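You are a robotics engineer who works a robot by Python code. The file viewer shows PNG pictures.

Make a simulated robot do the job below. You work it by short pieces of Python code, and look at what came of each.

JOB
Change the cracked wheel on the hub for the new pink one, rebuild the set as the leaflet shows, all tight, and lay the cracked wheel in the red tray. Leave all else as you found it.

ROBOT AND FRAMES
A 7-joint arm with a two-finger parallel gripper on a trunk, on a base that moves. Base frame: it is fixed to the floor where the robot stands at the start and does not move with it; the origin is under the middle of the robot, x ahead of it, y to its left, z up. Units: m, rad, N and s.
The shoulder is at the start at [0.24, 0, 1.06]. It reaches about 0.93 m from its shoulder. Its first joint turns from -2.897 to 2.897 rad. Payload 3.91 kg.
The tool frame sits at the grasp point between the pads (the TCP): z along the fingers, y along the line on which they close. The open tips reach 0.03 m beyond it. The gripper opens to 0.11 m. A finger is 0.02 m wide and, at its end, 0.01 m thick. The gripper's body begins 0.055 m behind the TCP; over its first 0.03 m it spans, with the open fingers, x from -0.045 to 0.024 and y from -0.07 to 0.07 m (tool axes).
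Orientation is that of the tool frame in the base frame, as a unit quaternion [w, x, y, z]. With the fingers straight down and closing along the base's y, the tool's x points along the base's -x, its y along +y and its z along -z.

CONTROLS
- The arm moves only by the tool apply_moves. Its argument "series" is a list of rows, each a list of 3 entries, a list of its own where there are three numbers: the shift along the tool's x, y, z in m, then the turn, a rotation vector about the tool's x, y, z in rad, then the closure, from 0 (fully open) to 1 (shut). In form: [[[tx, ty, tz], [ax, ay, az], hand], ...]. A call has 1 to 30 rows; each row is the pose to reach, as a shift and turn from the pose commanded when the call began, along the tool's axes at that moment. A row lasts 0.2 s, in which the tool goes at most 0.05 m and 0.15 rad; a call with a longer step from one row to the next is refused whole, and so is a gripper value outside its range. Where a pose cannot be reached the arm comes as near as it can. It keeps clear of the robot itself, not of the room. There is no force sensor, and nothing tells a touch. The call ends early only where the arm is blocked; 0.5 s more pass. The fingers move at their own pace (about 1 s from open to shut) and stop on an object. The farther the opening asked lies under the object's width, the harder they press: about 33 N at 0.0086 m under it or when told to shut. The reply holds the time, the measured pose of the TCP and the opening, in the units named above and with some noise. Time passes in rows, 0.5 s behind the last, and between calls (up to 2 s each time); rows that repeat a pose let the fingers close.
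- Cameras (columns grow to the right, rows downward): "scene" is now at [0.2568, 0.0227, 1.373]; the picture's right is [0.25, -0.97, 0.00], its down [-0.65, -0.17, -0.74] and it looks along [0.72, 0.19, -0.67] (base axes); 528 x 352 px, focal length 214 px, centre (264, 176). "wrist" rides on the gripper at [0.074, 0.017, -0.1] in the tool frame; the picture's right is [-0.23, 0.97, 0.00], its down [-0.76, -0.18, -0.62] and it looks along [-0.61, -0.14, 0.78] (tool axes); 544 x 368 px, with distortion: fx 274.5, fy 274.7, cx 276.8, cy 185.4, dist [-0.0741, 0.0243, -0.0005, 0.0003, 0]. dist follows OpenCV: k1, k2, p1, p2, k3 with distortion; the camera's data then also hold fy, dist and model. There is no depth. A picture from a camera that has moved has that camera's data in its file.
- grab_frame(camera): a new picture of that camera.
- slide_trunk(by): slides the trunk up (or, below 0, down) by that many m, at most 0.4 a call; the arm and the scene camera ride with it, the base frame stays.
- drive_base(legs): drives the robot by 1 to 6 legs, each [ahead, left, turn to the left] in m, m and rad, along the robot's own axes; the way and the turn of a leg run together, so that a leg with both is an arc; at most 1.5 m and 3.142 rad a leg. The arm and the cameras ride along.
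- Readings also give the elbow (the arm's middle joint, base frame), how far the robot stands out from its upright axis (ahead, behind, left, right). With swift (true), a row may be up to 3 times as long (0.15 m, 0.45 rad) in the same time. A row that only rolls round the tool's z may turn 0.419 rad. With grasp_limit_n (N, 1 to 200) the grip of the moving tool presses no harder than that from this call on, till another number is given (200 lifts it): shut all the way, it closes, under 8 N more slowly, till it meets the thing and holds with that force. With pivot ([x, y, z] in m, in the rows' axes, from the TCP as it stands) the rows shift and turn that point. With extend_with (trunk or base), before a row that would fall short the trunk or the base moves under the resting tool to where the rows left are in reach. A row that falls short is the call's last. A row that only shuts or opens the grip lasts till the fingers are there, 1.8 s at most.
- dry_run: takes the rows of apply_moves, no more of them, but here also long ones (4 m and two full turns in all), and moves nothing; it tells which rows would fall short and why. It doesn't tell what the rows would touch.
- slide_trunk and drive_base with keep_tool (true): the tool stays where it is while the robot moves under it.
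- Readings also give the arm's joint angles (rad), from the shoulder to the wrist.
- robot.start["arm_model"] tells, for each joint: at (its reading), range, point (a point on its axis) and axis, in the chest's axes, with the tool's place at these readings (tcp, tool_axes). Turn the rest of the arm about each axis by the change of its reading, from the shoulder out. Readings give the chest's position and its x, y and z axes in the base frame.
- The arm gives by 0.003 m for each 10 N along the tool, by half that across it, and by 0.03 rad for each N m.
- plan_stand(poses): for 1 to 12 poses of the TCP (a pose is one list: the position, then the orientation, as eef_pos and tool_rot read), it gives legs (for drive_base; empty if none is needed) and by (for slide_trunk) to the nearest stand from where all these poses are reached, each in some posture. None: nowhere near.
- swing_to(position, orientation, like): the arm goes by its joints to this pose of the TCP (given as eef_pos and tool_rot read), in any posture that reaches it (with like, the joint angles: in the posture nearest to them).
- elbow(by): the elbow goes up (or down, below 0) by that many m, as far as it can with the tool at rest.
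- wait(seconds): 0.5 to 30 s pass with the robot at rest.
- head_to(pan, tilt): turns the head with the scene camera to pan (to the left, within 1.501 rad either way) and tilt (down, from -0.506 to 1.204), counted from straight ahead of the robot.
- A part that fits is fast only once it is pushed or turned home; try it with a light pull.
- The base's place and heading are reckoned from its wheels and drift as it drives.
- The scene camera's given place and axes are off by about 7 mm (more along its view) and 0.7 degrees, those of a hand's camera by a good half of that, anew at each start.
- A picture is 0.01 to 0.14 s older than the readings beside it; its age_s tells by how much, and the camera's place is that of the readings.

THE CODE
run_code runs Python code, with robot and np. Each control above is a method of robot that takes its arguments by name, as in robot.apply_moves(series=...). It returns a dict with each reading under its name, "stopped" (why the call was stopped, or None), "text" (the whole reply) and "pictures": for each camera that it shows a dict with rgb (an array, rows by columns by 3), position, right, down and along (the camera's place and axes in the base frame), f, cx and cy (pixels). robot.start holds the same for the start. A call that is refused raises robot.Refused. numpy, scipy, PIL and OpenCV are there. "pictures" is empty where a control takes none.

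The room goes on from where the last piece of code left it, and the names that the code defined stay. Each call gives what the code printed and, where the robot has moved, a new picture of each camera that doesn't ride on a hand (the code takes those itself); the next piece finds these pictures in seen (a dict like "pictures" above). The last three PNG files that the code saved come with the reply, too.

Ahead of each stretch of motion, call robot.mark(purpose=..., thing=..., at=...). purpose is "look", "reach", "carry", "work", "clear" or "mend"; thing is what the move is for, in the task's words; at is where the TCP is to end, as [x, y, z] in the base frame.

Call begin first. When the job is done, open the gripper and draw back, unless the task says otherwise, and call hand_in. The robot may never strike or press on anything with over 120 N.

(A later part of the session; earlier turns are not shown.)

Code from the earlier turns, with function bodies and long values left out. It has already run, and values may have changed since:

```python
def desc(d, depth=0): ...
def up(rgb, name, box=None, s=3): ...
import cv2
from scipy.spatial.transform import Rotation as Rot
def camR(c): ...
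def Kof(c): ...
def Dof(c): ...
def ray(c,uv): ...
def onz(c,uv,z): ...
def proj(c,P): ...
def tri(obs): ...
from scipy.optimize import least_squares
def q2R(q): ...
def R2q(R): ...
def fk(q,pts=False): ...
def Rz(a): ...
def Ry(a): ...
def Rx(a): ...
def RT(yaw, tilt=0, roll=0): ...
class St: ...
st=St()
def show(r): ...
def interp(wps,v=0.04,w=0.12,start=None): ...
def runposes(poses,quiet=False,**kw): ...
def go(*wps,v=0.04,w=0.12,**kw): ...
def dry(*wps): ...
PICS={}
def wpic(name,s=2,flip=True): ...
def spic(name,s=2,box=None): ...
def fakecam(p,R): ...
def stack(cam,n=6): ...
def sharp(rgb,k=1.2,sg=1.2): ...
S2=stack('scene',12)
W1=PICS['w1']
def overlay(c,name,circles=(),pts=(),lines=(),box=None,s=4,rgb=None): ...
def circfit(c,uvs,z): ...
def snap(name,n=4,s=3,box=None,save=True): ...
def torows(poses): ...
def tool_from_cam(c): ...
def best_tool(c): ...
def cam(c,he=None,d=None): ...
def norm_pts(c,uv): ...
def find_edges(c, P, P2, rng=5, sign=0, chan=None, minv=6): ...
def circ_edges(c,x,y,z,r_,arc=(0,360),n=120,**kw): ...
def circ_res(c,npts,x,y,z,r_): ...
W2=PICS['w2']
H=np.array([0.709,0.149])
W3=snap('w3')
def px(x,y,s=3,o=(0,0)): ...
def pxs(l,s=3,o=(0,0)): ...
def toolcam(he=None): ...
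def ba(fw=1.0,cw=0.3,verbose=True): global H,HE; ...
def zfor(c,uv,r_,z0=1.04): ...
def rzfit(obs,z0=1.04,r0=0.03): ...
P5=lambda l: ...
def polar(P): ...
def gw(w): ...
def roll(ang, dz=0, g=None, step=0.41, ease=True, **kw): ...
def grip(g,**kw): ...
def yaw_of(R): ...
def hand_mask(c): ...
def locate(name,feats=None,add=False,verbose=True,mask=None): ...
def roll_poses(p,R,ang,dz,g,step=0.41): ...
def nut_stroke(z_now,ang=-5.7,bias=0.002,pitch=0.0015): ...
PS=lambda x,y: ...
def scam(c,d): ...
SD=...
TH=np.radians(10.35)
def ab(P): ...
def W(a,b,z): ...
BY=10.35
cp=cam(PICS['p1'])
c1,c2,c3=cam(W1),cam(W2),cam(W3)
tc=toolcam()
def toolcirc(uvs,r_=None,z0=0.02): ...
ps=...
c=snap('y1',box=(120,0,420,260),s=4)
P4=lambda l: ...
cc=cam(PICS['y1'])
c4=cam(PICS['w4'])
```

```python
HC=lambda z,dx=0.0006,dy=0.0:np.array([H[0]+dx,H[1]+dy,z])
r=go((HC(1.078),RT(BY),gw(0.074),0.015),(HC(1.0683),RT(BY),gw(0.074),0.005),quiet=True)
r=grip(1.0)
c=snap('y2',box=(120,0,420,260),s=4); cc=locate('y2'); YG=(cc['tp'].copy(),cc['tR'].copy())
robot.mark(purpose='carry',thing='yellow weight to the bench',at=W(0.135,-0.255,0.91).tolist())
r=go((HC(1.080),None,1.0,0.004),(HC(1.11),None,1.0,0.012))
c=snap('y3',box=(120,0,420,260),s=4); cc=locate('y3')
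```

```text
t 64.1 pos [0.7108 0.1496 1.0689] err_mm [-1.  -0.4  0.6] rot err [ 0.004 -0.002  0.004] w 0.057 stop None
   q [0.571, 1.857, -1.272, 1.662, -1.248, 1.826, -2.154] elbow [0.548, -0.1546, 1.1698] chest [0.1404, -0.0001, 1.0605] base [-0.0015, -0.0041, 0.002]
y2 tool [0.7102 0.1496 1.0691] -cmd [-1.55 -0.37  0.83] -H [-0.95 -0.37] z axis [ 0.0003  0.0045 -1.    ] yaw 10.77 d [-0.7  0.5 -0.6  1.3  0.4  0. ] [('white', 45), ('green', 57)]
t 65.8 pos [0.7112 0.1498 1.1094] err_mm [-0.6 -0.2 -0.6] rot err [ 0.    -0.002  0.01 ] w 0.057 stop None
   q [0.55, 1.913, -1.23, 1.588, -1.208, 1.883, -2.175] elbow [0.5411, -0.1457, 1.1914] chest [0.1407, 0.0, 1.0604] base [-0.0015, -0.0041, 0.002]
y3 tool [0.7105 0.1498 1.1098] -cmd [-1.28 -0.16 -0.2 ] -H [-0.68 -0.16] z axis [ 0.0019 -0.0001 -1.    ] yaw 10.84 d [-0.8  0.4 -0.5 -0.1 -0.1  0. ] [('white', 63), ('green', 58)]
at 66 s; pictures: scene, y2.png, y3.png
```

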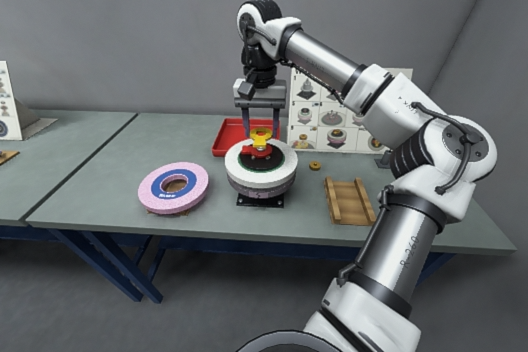

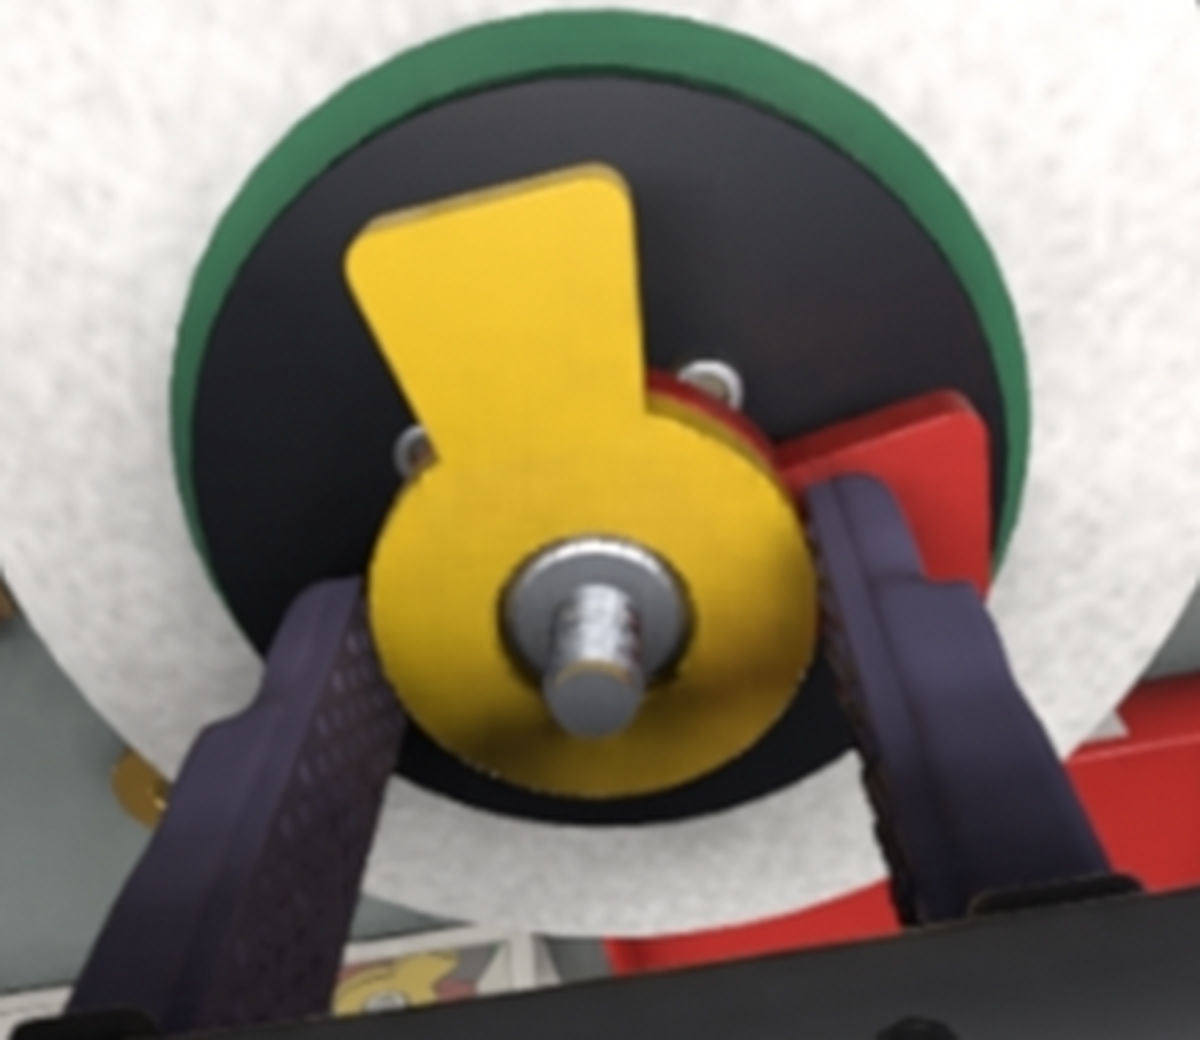

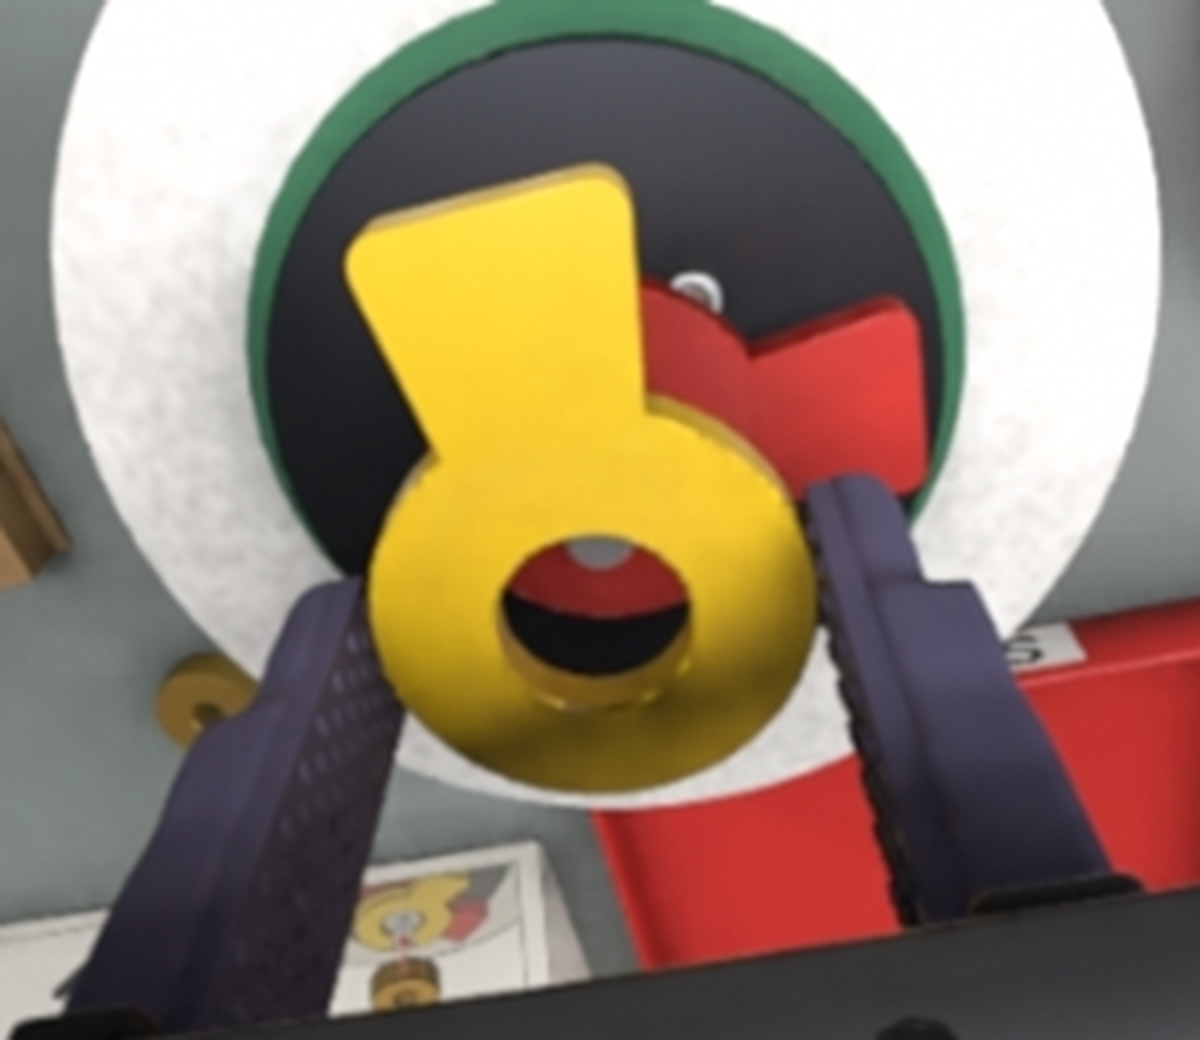

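```python
r=go((W(0.06,-0.12,1.105),None,1.0),(W(0.13,-0.25,1.02),None,1.0),(W(0.138,-0.265,0.95),None,1.0,0.03),(W(0.138,-0.265,0.92),None,1.0,0.015),(W(0.138,-0.265,0.9125),None,1.0,0.004))
c=snap('y4',s=2); YELP=best_tool(c); YELCMD=(st.p.copy(),st.R.copy()); print(YELP[0])
robot.mark(purpose='reach',thing='red weight',at=[0.7112,0.15,1.058])
ps=[(st.p,st.R,gw(0.072))]
ps+=interp([(W(0.138,-0.265,0.96),None,None,0.03),(W(0.12,-0.23,1.06),RT(-5),gw(0.075)),(W(0.05,-0.09,1.115),RT(-45),gw(0.075)),(HC(1.10),RT(BY-90),gw(0.075),0.03)],start=ps[-1])
r=runposes(ps)
c=snap('r1',box=(120,0,420,260),s=4); cc=locate('r1',add=True)
```

```text
t 69.2 pos [ 0.8942 -0.0858  0.9117] err_mm [-0.3  0.1 -0.8] rot err [0.    0.    0.008] w 0.057 stop None
   q [0.642, 1.653, -1.539, 1.019, -1.518, 1.637, -2.948] elbow [0.5471, -0.1862, 1.0919] chest [0.1393, -0.0006, 1.0604] base [-0.0015, -0.0041, 0.002]
[ 0.8949 -0.0857  0.9124]
t 73.7 pos [0.7109 0.149  1.098 ] err_mm [-0.9 -1.  -2. ] rot err [-0.001 -0.002  0.006] w 0.0752 stop None
   q [0.597, 2.019, -1.353, 1.611, -1.107, 1.747, -0.649] elbow [0.5288, -0.1495, 1.2248] chest [0.1394, -0.001, 1.0607] base [-0.0015, -0.0041, 0.002]
r1 tool [0.7105 0.1495 1.0986] -cmd [-1.29 -0.53 -1.42] -H [-0.69 -0.53] z axis [ 0.0052  0.0012 -1.    ] yaw -79.3 d [-0.4  0.9  0.3 -0.3 -3.7  0. ] [('white', 62), ('green', 74)]
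at 74 s; pictures: scene, y4.png, r1.png
```

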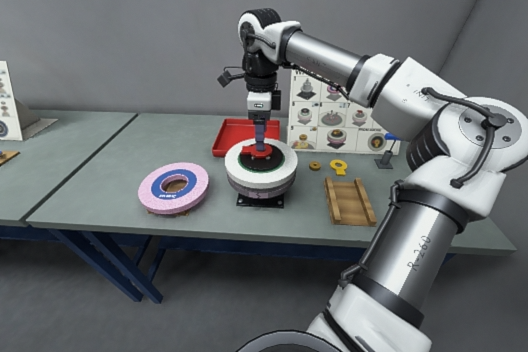

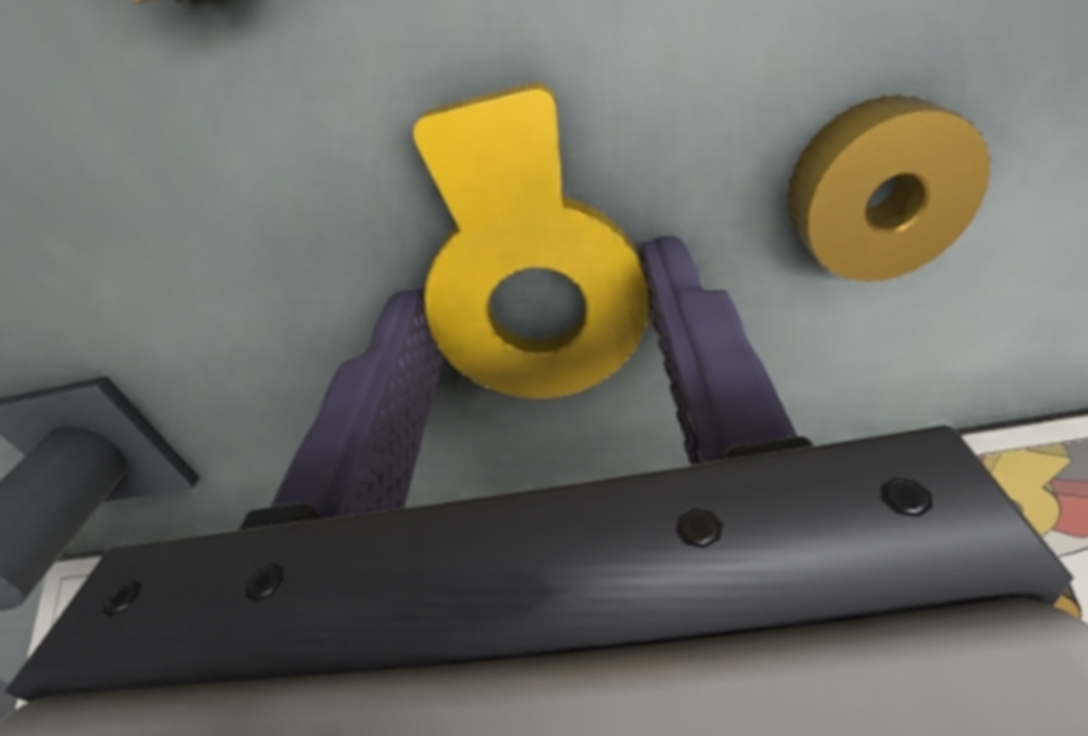

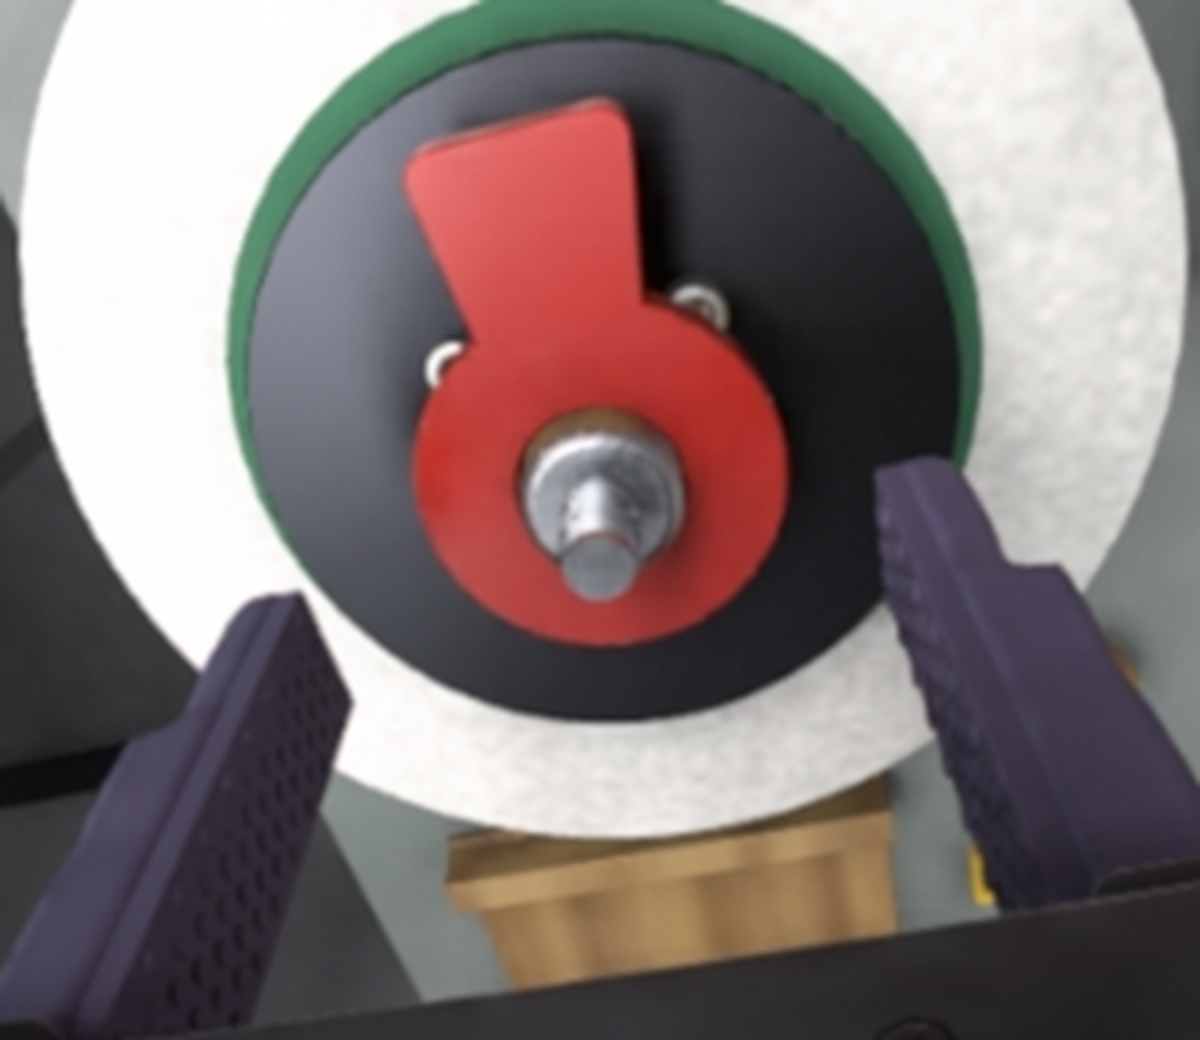

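```python
cl=cam(PICS['leaf']); c1=cam(W1); cs=scam(S2,SD)
LF=lambda x,y:np.array([543,367])-px(x,y,4,(70,110))
for o in [[(cl,LF(1290,897)),(c1,px(72,688)),(cs,PS(1305,155))],[(c1,px(92,608)),(cs,PS(1322,235))],[(cl,LF(1417,955)),(cs,PS(1352,175))]]:
    P,e=tri(o); print(P,ab(P),e)
r=go((HC(1.07,0.001,0.0003),None,gw(0.074),0.015),(HC(1.0595,0.001,0.0003),None,gw(0.074),0.005),quiet=True)
r=grip(1.0)
c=snap('r2',box=(120,0,420,260),s=3); cc=locate('r2'); RG=(cc['tp'].copy(),cc['tR'].copy())
robot.mark(purpose='carry',thing='red weight to the bench',at=W(0.045,-0.43,0.911).tolist())
r=go((HC(1.080,0.001,0.0003),None,1.0,0.005),(HC(1.11),None,1.0,0.015))
c=snap('r3',box=(120,0,420,260),s=3); cc=locate('r3')
```

```text
[ 0.9424 -0.2091  0.9948] [ 0.163  -0.3948  0.9948] [array([ 0.5, -0.1]), array([-1.3,  1.6]), array([-0.3,  0.7])]
[ 0.9457 -0.2418  0.9352] [ 0.1603 -0.4276  0.9352] [array([-1. ,  0.9]), array([-0.4,  0.5])]
[ 0.9313 -0.236   0.9937] [ 0.1472 -0.4193  0.9937] [array([-1.3, -0.1]), array([-0.4,  0. ])]
t 76.6 pos [0.7123 0.1485 1.0587] err_mm [ 0.1 -1.8 -0.8] rot err [ 0.003 -0.003  0.001] w 0.0571 stop None
   q [0.606, 1.97, -1.396, 1.676, -1.152, 1.686, -0.621] elbow [0.5309, -0.1563, 1.207] chest [0.1394, -0.0009, 1.0607] base [-0.0015, -0.0041, 0.002]
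r2 tool [0.7114 0.1504 1.0585] -cmd [-0.81  0.14 -0.96] -H [0.19 0.44] z axis [ 0.0044  0.0038 -1.    ] yaw -79.59 d [-0.1  1.2  0.1  0.2 -3.2 -0. ] [('white', 43), ('green', 60)]
t 78.6 pos [0.7105 0.1496 1.1092] err_mm [-1.3 -0.4 -0.8] rot err [0.003 0.    0.001] w 0.0571 stop None
   q [0.588, 2.032, -1.34, 1.587, -1.098, 1.768, -0.651] elbow [0.5258, -0.1477, 1.2266] chest [0.1394, -0.0008, 1.0607] base [-0.0015, -0.0041, 0.002]
r3 tool [0.7107 0.1503 1.1099] -cmd [-1.05  0.29 -0.12] -H [-0.45  0.29] z axis [ 0.0056  0.0021 -1.    ] yaw -79.58 d [ 0.   1.3  0.   0.2 -4.6 -0. ] [('white', 61), ('green', 59)]
at 79 s; pictures: scene, r2.png, r3.png
```

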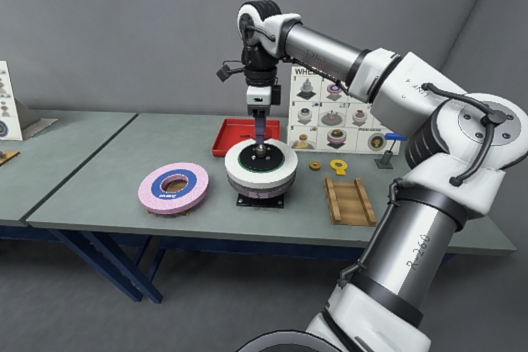

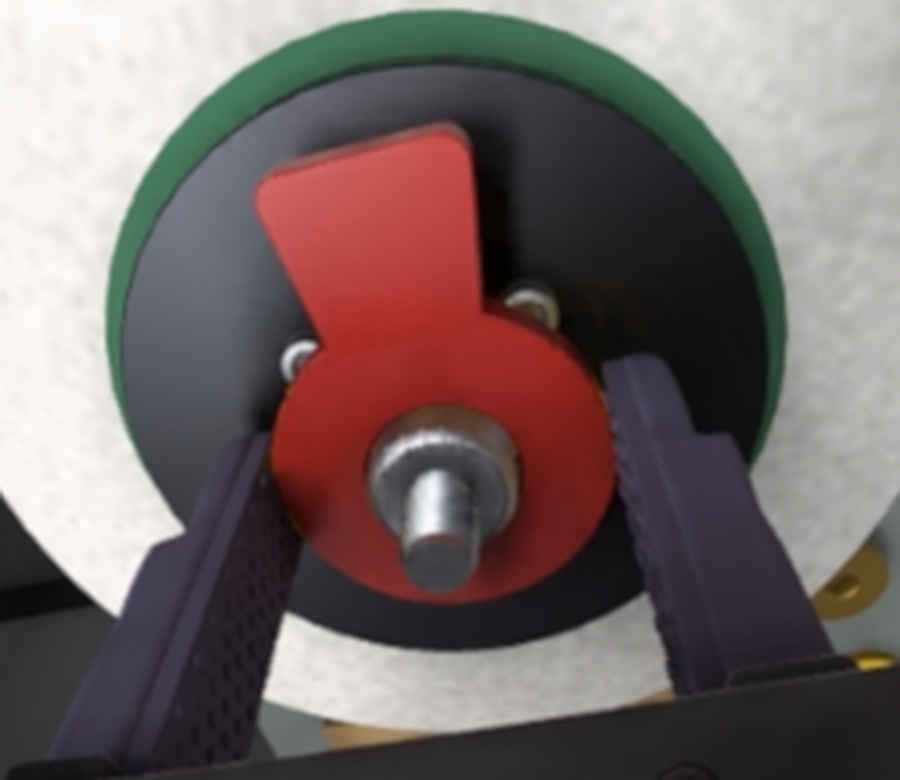

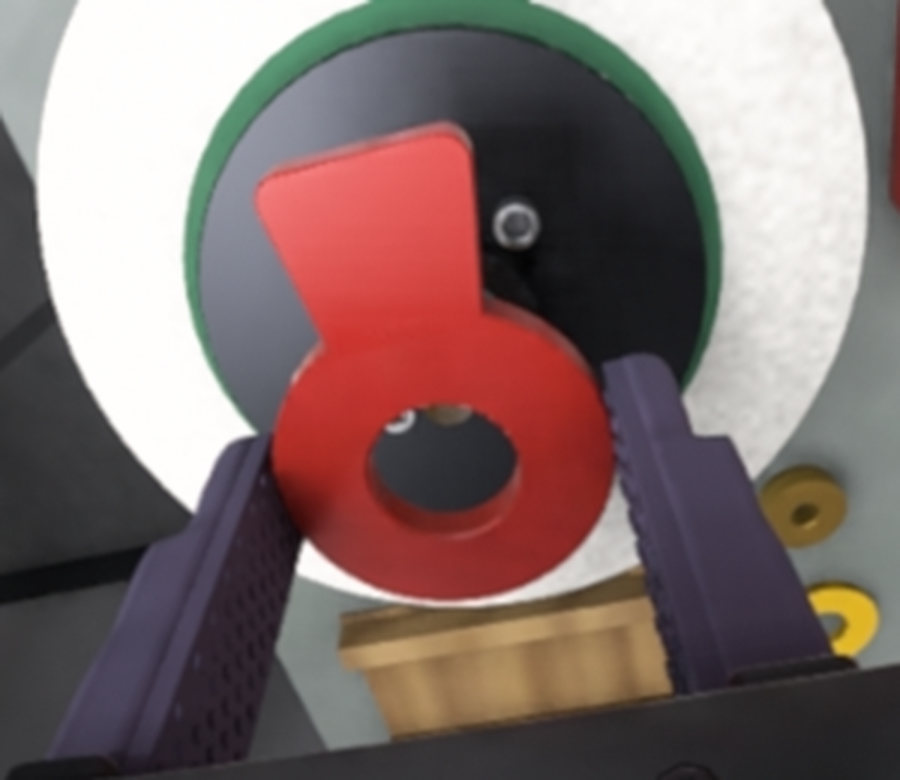

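```python
r=go((W(0.02,-0.15,1.10),None,1.0),(W(0.04,-0.38,1.02),None,1.0),(W(0.045,-0.43,0.97),None,1.0,0.03))
c=snap('r4',s=2)
r=go((W(0.045,-0.43,0.92),None,1.0,0.02),(W(0.045,-0.43,0.910),None,1.0,0.004))
c=snap('r5',s=2); REDP=best_tool(c); REDCMD=(st.p.copy(),st.R.copy()); print(REDP[0])
S3=stack('scene',8); up(sharp(S3['rgb'],0.8),'c.png',box=(215,115,305,215),s=10)
```

```text
t 81.9 pos [ 0.8325 -0.265   0.9676] err_mm [-0.2 -0.1 -2.4] rot err [ 0.003 -0.003  0.001] w 0.0571 stop None
   q [0.951, 1.735, -1.511, 1.045, -1.456, 1.703, -1.646] elbow [0.4724, -0.2689, 1.1204] chest [0.1394, -0.0009, 1.0607] base [-0.0015, -0.0041, 0.002]
t 83.2 pos [ 0.8318 -0.2647  0.9112] err_mm [-0.9  0.2  1.2] rot err [0.    0.    0.001] w 0.0571 stop None
   q [0.969, 1.66, -1.557, 1.091, -1.499, 1.625, -1.627] elbow [0.472, -0.2773, 1.0952] chest [0.1393, -0.0009, 1.0607] base [-0.0015, -0.0041, 0.002]
[ 0.8325 -0.266   0.9108]
distinct 8
at 83 s; pictures: scene, r4.png, r5.png, c.png
```

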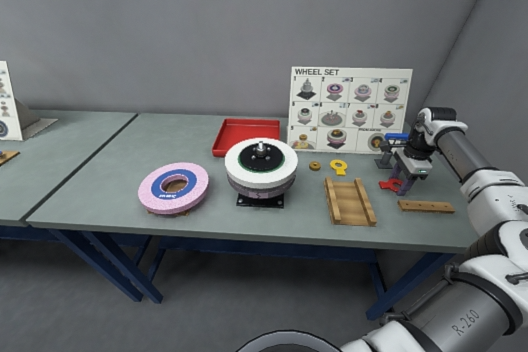

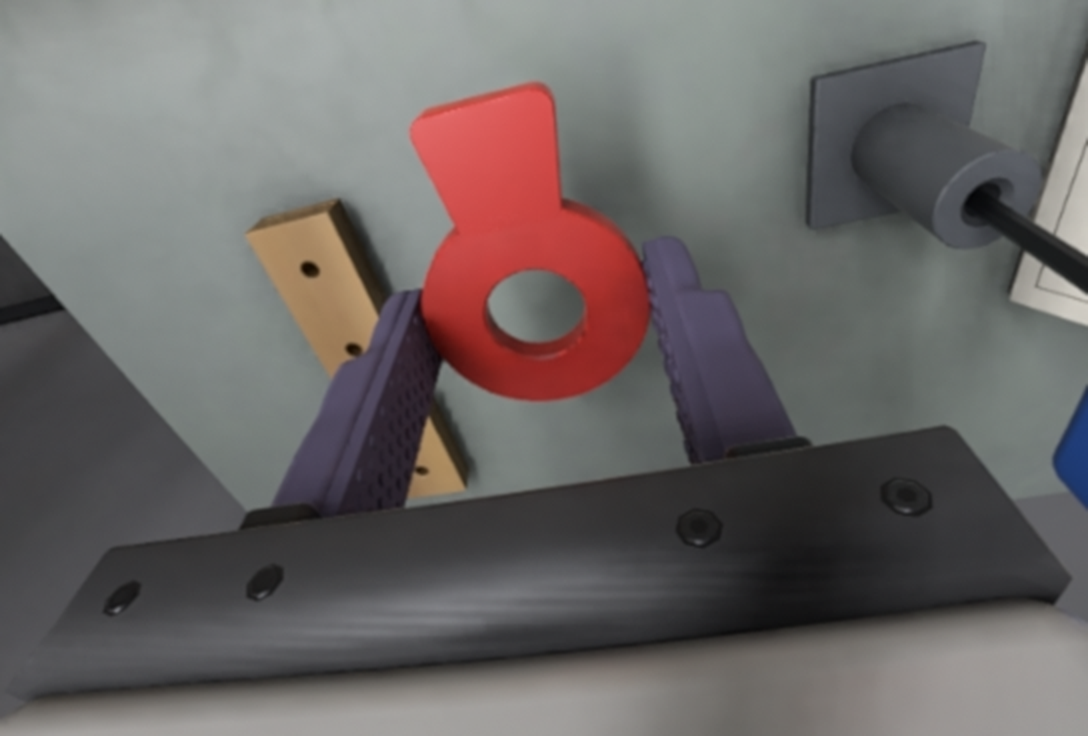

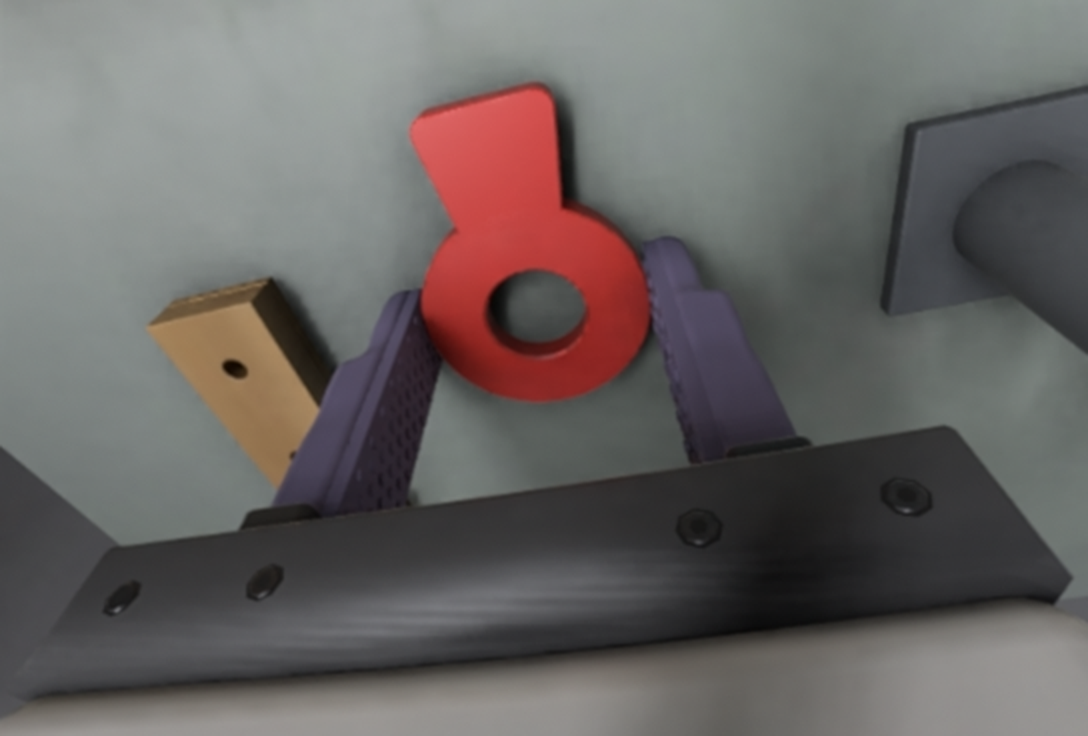

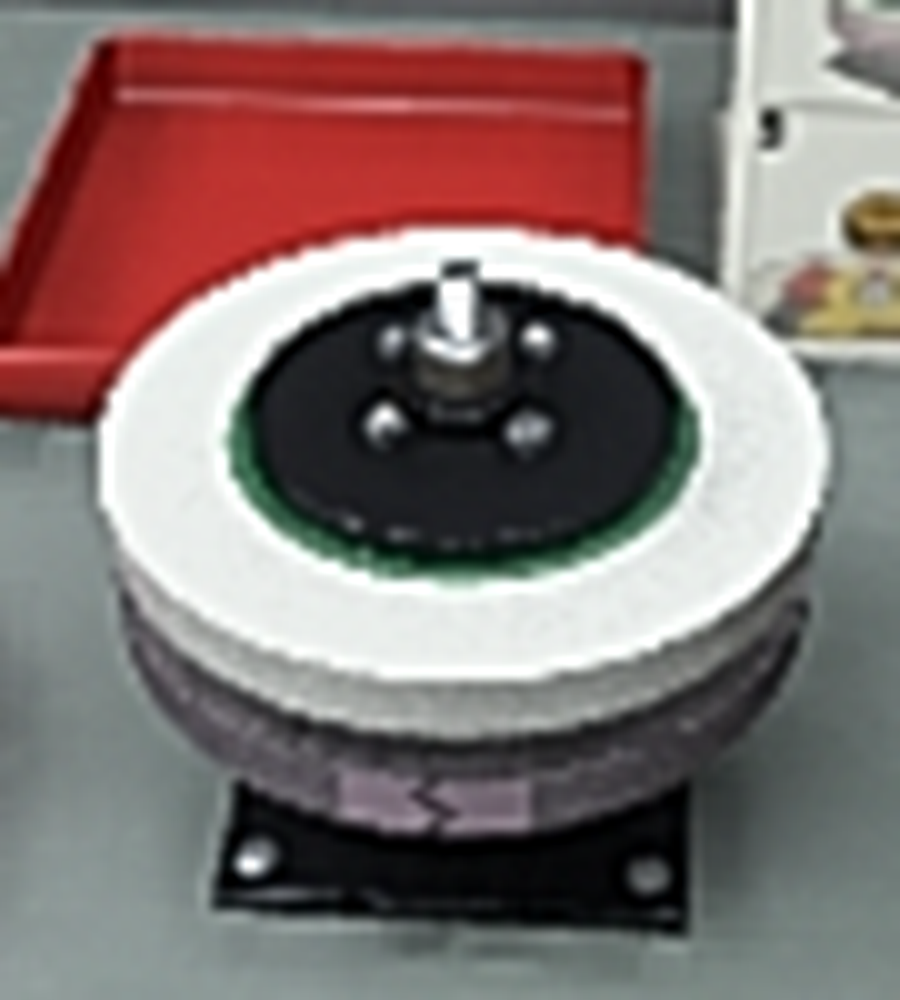

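```python
c4,c5=cam(PICS['r4']),cam(PICS['r5']); cy4=cam(PICS['y4']); cp=cam(PICS['p1']); p2=lambda x,y:px(x,y,2)
up(sharp(PICS['r4']['rgb'],0.6),'a.png',box=(390,10,544,150),s=8)
up(sharp(PICS['r4']['rgb'],0.6),'b.png',box=(110,90,250,260),s=6)
for nm,o in [('h1',[(c4,p2(310,269)),(c5,p2(234.5,369))]),('corner FL',[(c4,p2(246,235)),(c5,p2(148,327))]),('corner BL top',[(c4,p2(328,212)),(c5,p2(252,301))]),('corner BL bot',[(c4,p2(341,198)),(c5,p2(273,277))]),
  ('stand FL',[(c4,p2(816,78)),(c5,p2(916,125)),(cp,px(19,577)),(cy4,p2(100,381))]),('stand BL',[(c4,p2(986,43)),(cp,px(146,700)),(cy4,p2(195,488))])]:
    P,e=tri(o); print(nm,P,ab(P),e)
```

```text
h1 [ 0.752  -0.2751  0.8954] [-0.0362 -0.4255  0.8954] [array([-0.2, -0.2]), array([0.3, 0.2])]
corner FL [ 0.7327 -0.2623  0.8933] [-0.0529 -0.4094  0.8933] [array([-0.2, -0.2]), array([0.3, 0.2])]
corner BL top [ 0.7634 -0.256   0.8934] [-0.0215 -0.4087  0.8934] [array([-0.1, -0.1]), array([0.2, 0.1])]
corner BL bot [ 0.7645 -0.2553  0.8825] [-0.0204 -0.4083  0.8825] [array([-0.2, -0.1]), array([0.2, 0.2])]
stand FL [ 0.9195 -0.2243  0.8806] [ 0.1377 -0.4056  0.8806] [array([-0.2,  0.1]), array([0. , 0.1]), array([-0.8,  0.4]), array([ 1.2, -0.5])]
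stand BL [ 0.9689 -0.2154  0.8814] [ 0.1879 -0.4057  0.8814] [array([ 0.1, -0.1]), array([-0.5,  1. ]), array([ 0.5, -1.4])]
at 83 s; pictures: a.png, b.png
```

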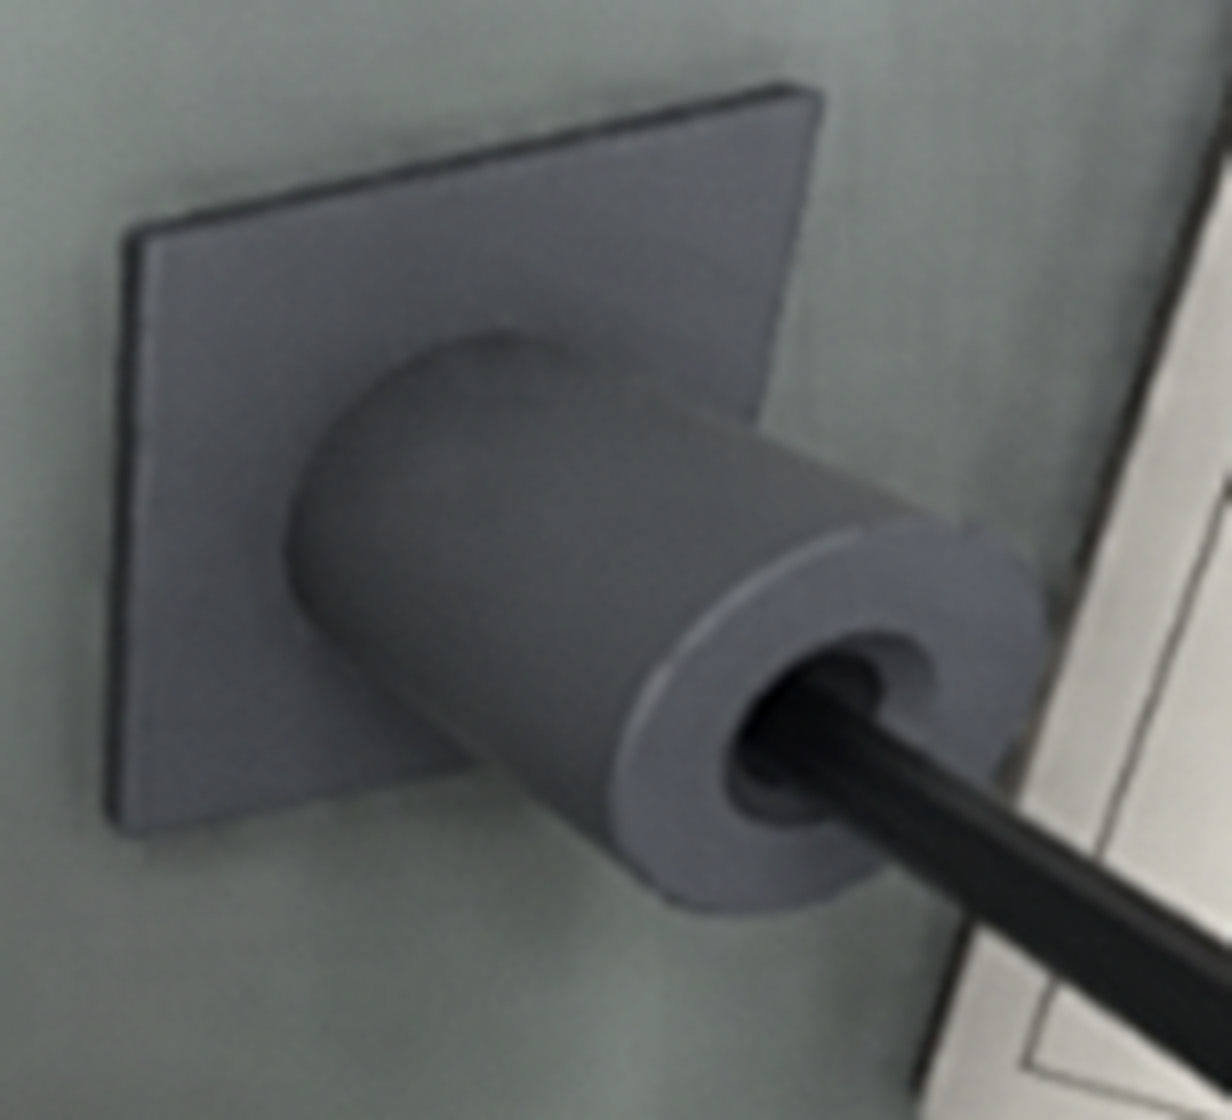

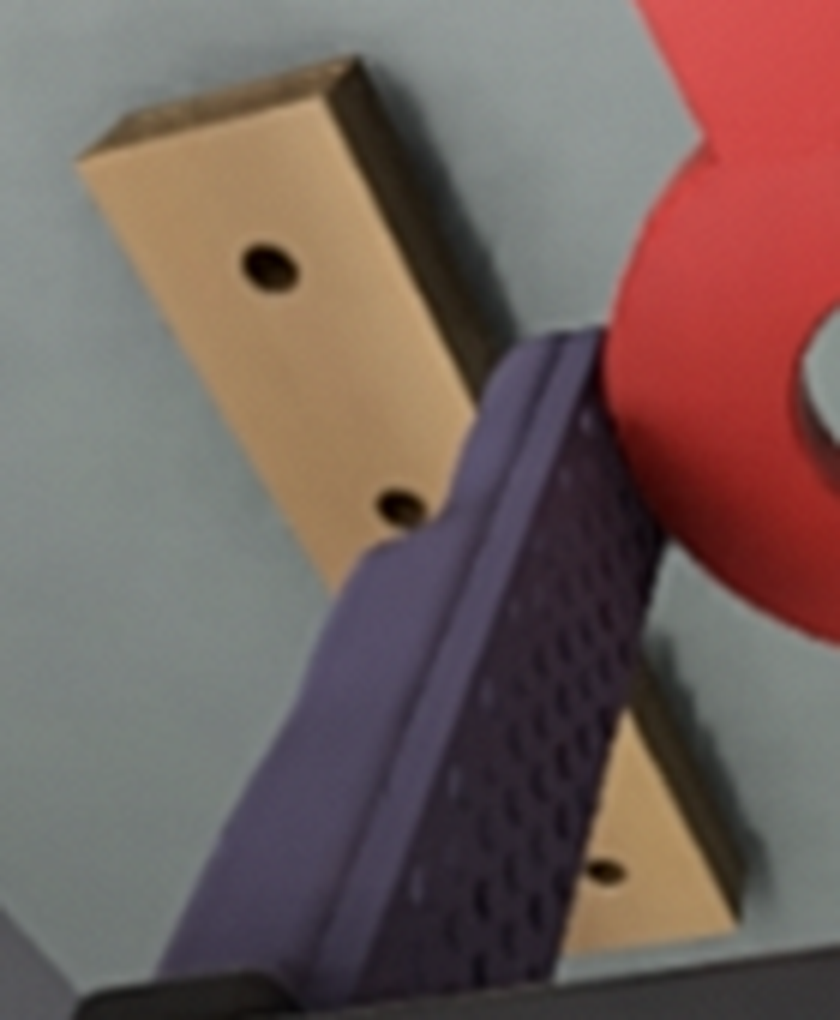

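```python
KEY=W(0.1628,-0.4306,1.0)
robot.mark(purpose='reach',thing='T-handle hex key',at=[0.9487,-0.2443,0.99])
r=grip(gw(0.072),quiet=True)
def moved(r,r0):
    # the commanded pose rides with trunk and base
    b0,b1=np.array(r0['robot x, y, heading']),np.array(r['robot x, y, heading']); Rr=Rz(b1[2]-b0[2])
    st.p=Rr@(st.p-np.r_[b0[:2],0])+np.r_[b1[:2],0]; st.R=Rr@st.R; st.last=r
r0=st.last; r=robot.slide_trunk(by=0.09); st.p=st.p+[0,0,0.09]; st.last=r; show(r)
r=go((W(0.06,-0.41,1.05),None,gw(0.06)),(KEY+[-0.07,0.07,0.075],None,gw(0.05)))
r0=st.last; r=robot.drive_base(legs=[[0.07,-0.07,0]]); moved(r,r0); show(r)
c=snap('k1')
```

```text
t 85.7 pos [ 0.8332 -0.2649  0.9977] err_mm [ 0.5  0.  -2.3] rot err [0.    0.    0.001] w 0.0722 stop None
   q [0.97, 1.662, -1.562, 1.094, -1.494, 1.62, -1.627] elbow [0.4704, -0.2746, 1.1849] chest [0.1402, 0.0, 1.1506] base [-0.0015, -0.0041, 0.002]
t 87.2 pos [ 0.8784 -0.1754  1.0738] err_mm [-0.3 -1.  -1.2] rot err [0.    0.    0.003] w 0.0501 stop None
   q [0.744, 1.763, -1.525, 0.937, -1.442, 1.721, -1.546] elbow [0.5228, -0.2103, 1.2207] chest [0.1397, -0.0002, 1.1507] base [-0.0015, -0.0041, 0.002]
t 88.7 pos [ 0.9496 -0.2447  1.0744] err_mm [ 0.6 -2.4 -0.6] rot err [0.    0.    0.009] w 0.0501 stop None
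   q [0.744, 1.763, -1.525, 0.934, -1.442, 1.721, -1.548] elbow [0.5947, -0.2845, 1.2188] chest [0.2096, -0.0706, 1.1493] base [0.0699, -0.0668, -0.004]
at 89 s; pictures: scene, k1.png
```

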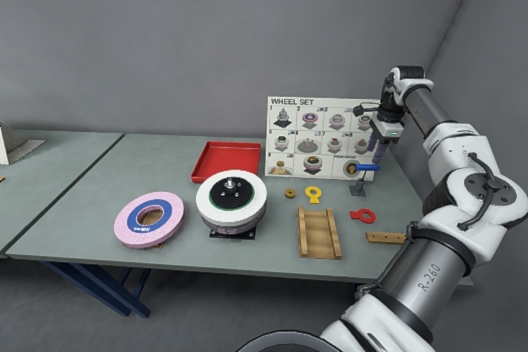

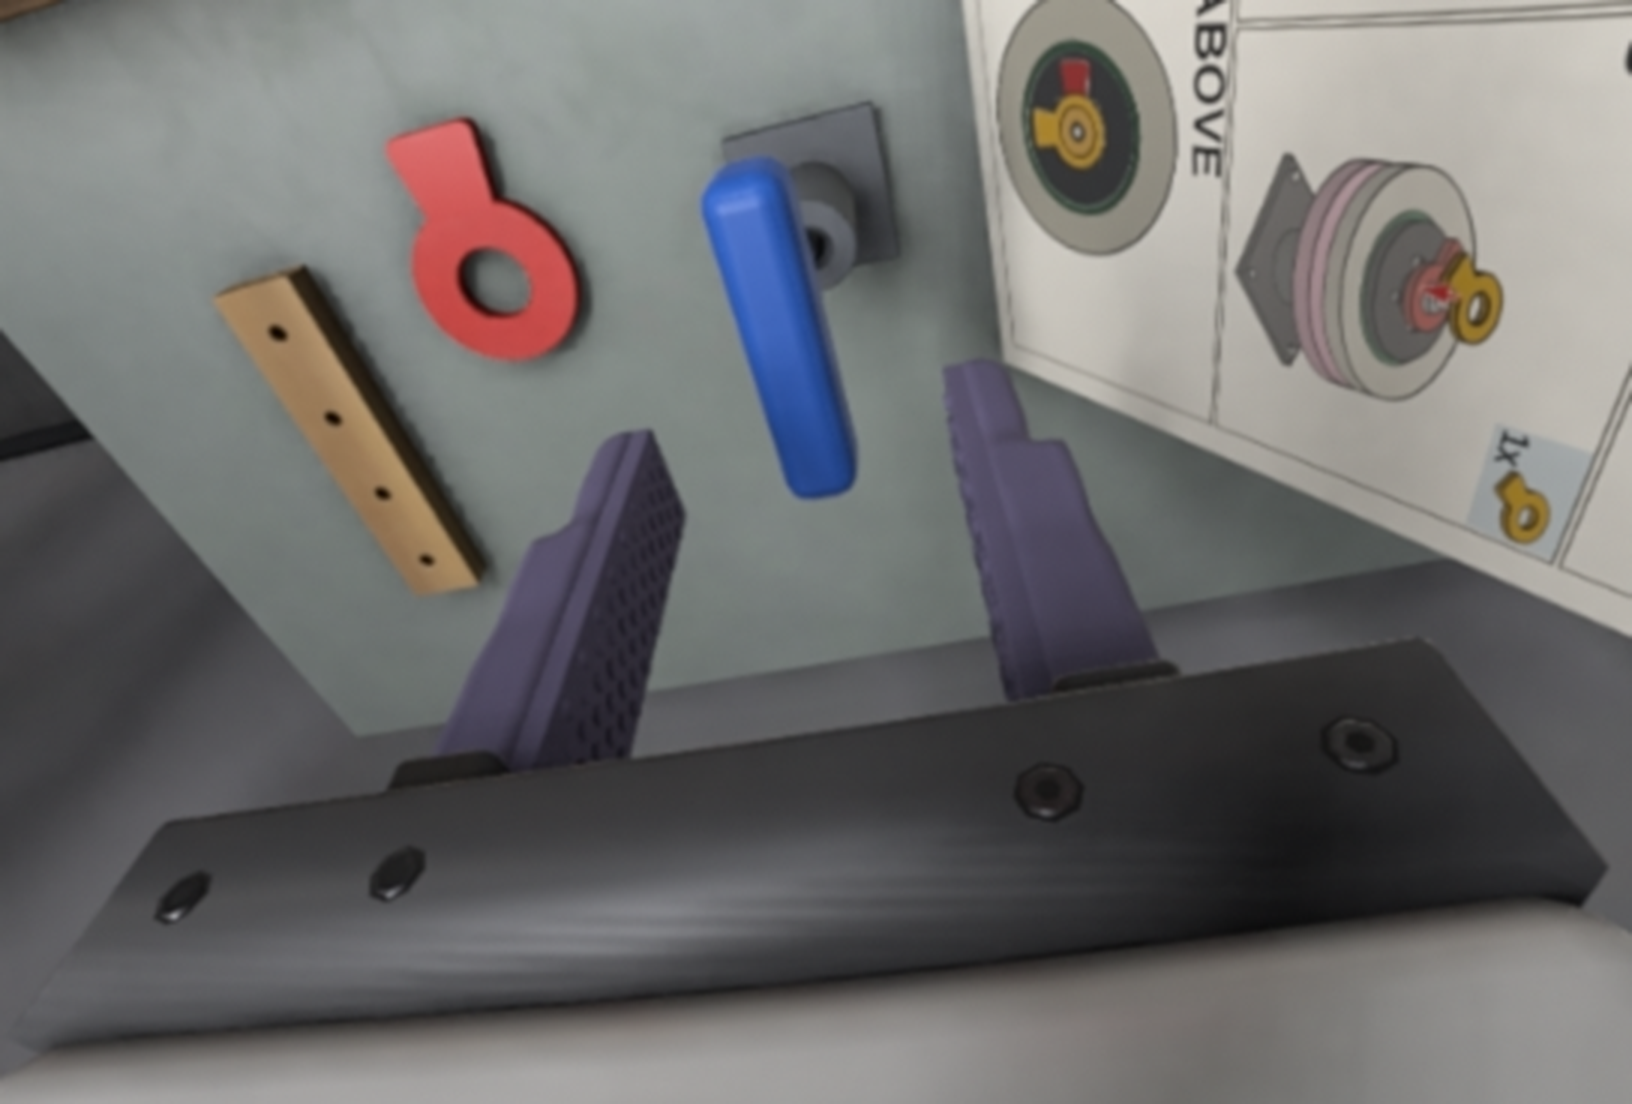

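```python
print(st.last['text'])
FR=np.zeros(3)   # reported frame -> my fixed frame: turn about the hub, then shift
H0=H.copy()
def tofix(p,R,fr=None):
    fr=FR if fr is None else fr; Rr=Rz(fr[2]); h=np.r_[H0,0]
    return Rr@(np.array(p)-h)+h+np.r_[fr[:2],0], Rr@R
_best_old=best_tool
def best_raw(c):
    p,R=tool_from_cam(c); T,R_=fk(c['q']); A=np.array(c.get('axes',np.eye(3))).T
    T=A@T+np.array(c['chest'])+np.array([-0.0004,-0.0003,0]); R_=A@R_
    pm,Rm=c['meas']
    return (p+T+pm)/3, Rot.from_matrix(np.array([R,R,R_,Rm])).mean().as_matrix()
def best_tool(c): return tofix(*best_raw(c),c.get('fr',np.zeros(3)))
def snap(name,n=4,s=3,box=None,save=True):
    ims=[robot.grab_frame(camera='wrist')['pictures']['wrist'] for _ in range(n)]
    c=dict(ims[0]); c['rgb']=np.mean([i['rgb'].astype(float) for i in ims],0).round().astype(np.uint8)
    L=st.last; c['cmd']=(st.p.copy(),st.R.copy()); c['meas']=(np.array(L['eef_pos']),q2R(L['tool_rot'])); c['q']=L['joint angles']; c['chest']=L['chest position']; c['axes']=L['chest axes']; c['w']=L['gripper_width']; c['fr']=FR.copy()
    PICS[name]=c
    if save: up(c['rgb'],name+'.png',s=s,box=box)
    return c
def meas(r=None):
    r=r or st.last; return tofix(r['eef_pos'],q2R(r['tool_rot']))
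def show(r):
    p,R=meas(r)
    print('t',r['time'],'pos',p,'err_mm',np.round((p-st.p)*1000,1),'rot err',np.round(Rot.from_matrix(R@st.R.T).as_rotvec(),3),'w',r['gripper_width'],'stop',r['stopped'],'q',r['joint angles'])
def runposes(poses,quiet=False,**kw):
    r=None
    for i in range(0,len(poses),30):
        ch=poses[i:i+30]
        r=robot.apply_moves(series=torows(ch),**kw)
        st.p,st.R,st.g=ch[-1]; st.last=r
        if r['stopped']:
            print('STOPPED',r['text']); show(r)
            st.p,st.R=meas(r); raise RuntimeError('stopped')
    if not quiet: show(r)
    return r
def withfr(c,fr):
    o=dict(c); o['fr']=np.array(fr); o.pop('tool',None); o.pop('d',None); return o
K1=snap('k1',n=8,save=False)
up(sharp(K1['rgb'],0.6),'a.png',box=(220,20,320,180),s=7)
obs=[(W(-0.0529,-0.4094,0.8933),px(214,298)),(W(-0.0215,-0.4087,0.8934),px(287,275)),(W(-0.0362,-0.4255,0.8945),px(278,333)),(W(0.1879,-0.4057,0.8814),px(873,101)),(W(0.1377,-0.4056,0.8806),px(725,141))]
s_=least_squares(lambda fr:np.r_[np.concatenate([proj(cam(withfr(K1,fr)),P)[0]-uv for P,uv in obs])/0.5,fr/np.array([.01,.01,.01])],np.zeros(3),x_scale=1e-3); print(s_.x,s_.fun)
```

```text
time: 88.7
eef_pos: [0.9496, -0.2447, 1.0744]
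tool_rot: [0.0, 0.639, 0.769, 0.0]
gripper_width: 0.0501
joint angles: [0.744, 1.763, -1.525, 0.934, -1.442, 1.721, -1.548]
elbow: [0.5947, -0.2845, 1.2188]
trunk travel left (down, up): [-0.665, 0.018]
robot x, y, heading: [0.0699, -0.0668, -0.004]
stands out: [0.939, 0.34, 0.34, 0.34]
chest position: [0.2096, -0.0706, 1.1493]
chest axes: [[1.0, -0.0005, -0.0002], [0.0005, 1.0, 0.0001], [0.0002, -0.0001, 1.0]]
head pan, tilt: [0.257, 0.731]
[ 0.0014  0.001  -0.0031] [-0.8467  1.089  -0.6184  1.0509 -0.3978 -0.685   2.2339  0.5914 -0.649
 -1.1217  0.1359  0.0952 -0.3144]
at 89 s; pictures: a.png
```

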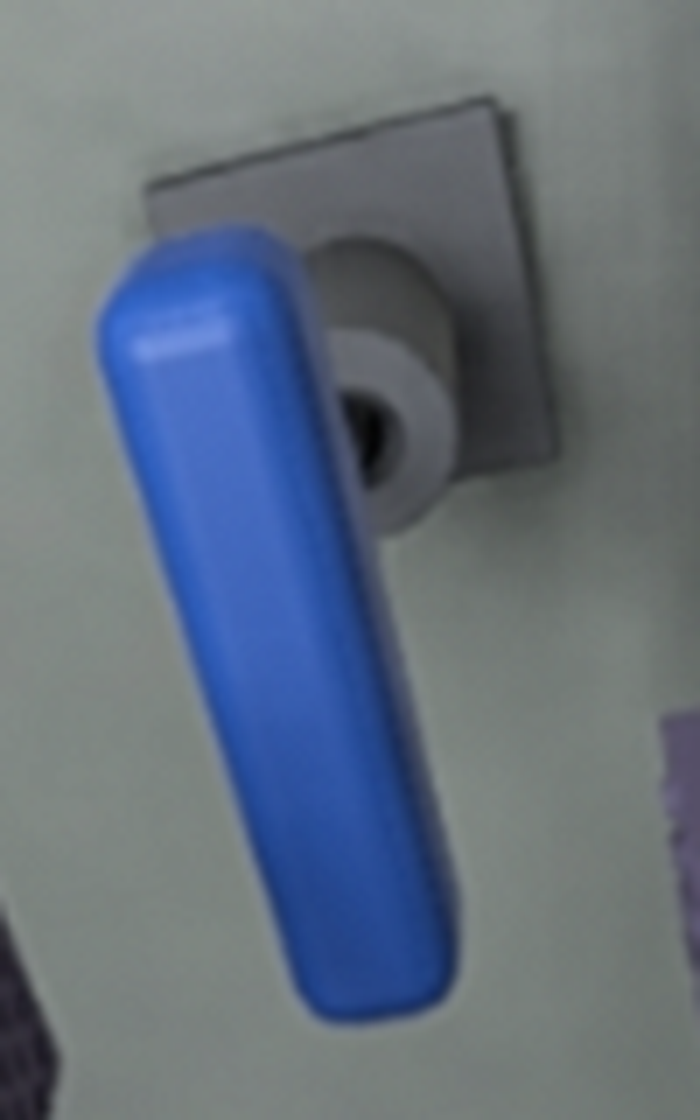

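```python
st.p=np.array([0.9487,-0.2447,1.075]); st.R=RT(BY-90)
from scipy.spatial import ConvexHull
from skimage import measure as _m
```

```text
Traceback (most recent call last):
  File "code37", line 4, in <module>
    from skimage import measure as _m
ModuleNotFoundError: No module named 'skimage'
at 89 s; pictures: none, as the robot has not moved
```

```python
st.p=np.array([0.9487,-0.2447,1.075]); st.R=RT(BY-90)
from scipy.spatial import ConvexHull
def contour(score,th,seed,s=6,step=10,mask=None):
    big=cv2.resize(score.astype(np.float32),None,fx=s,fy=s,interpolation=cv2.INTER_CUBIC)
    n,lab=cv2.connectedComponents((big>th).astype(np.uint8)); l=lab[int(seed[1]*s),int(seed[0]*s)]
    cs,_=cv2.findContours((lab==l).astype(np.uint8),cv2.RETR_EXTERNAL,cv2.CHAIN_APPROX_NONE)
    P=(max(cs,key=len)[::step,0]+0.5)/s-0.5
    h,w=score.shape; P=P[(P[:,0]>1.5)&(P[:,1]>1.5)&(P[:,0]<w-2.5)&(P[:,1]<h-2.5)]
    if mask is not None: P=P[~mask[P[:,1].round().astype(int),P[:,0].round().astype(int)]]
    return P
def hull_res(c,P3,uv):
    q=proj(c,P3); e=ConvexHull(q).equations
    return (uv@e[:,:2].T+e[:,2]).max(1)
k_=np.arange(200)+.5; ph=np.arccos(1-2*k_/200); th_=np.pi*(1+5**.5)*k_; SPH=np.c_[np.cos(th_)*np.sin(ph),np.sin(th_)*np.sin(ph),np.cos(ph)]
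def rbox(cen,R,half,r_): return (np.sign(SPH)*(np.array(half)-r_)+SPH*r_)@R.T+cen
def blue(c): a=c['rgb'].astype(float); return a[...,2]-a[...,0]
views=[(cam(K1),contour(blue(K1),28,(255,100))),(cam(PICS['leaf']),contour(blue(PICS['leaf']),40,LF(1400,900))),(cam(W1),contour(blue(W1),40,px(30,690))),(scam(S2,SD),contour(blue(S2),45,PS(1360,158),step=5)),(cam(PICS['r4']),contour(blue(PICS['r4']),35,(538,228)))]
def f(p):
    R=Rz(TH+np.pi/2+p[3])@Rx(p[4])@Ry(p[5]); P3=rbox(p[:3],R,p[6:9],p[9])
    return np.r_[np.concatenate([hull_res(c,P3,uv)*w_ for (c,uv),w_ in zip(views,(1,.6,.6,.3,.6))]),p[4]/0.02,p[5]/0.02]
s_=least_squares(f,[*KEY,0,0,0,0.04,0.009,0.011,0.005],x_scale=1e-3,loss='soft_l1'); print(s_.x,ab(s_.x[:3]),np.std(s_.fun)); HND=s_.x
tube=pxs([(610,790),(660,670),(780,560),(910,517),(1020,560),(1046,630),(700,912),(800,903),(640,870)],8,(390,10))
tube2=pxs([(350,328),(420,355),(459,440),(440,505),(385,538)],7,(220,20))
s_=least_squares(lambda p:np.r_[circ_res(cam(PICS['r4']),norm_pts(K1,tube),*p),circ_res(cam(K1),norm_pts(K1,tube2),*p)],[*KEY[:2],0.94,0.012],x_scale=1e-3); print(s_.x,ab(s_.x[:3]),s_.fun.round(1)); TUBE=s_.x
```

```text
[ 0.9436 -0.2443  0.9991 -0.0002 -0.0169 -0.0216  0.0378  0.0089  0.0113
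  0.006 ] [ 0.1578 -0.4297  0.9991] 0.5037720569397498
[ 0.9479 -0.2442  0.933   0.0129] [ 0.1621 -0.4303  0.933 ] [ 0.4 -0.1  0.   0.3  0.   0.3  0.1 -0.5 -0.5 -0.3 -0.7 -0.3  0.7  0.5]
at 89 s; pictures: none, as the robot has not moved
```

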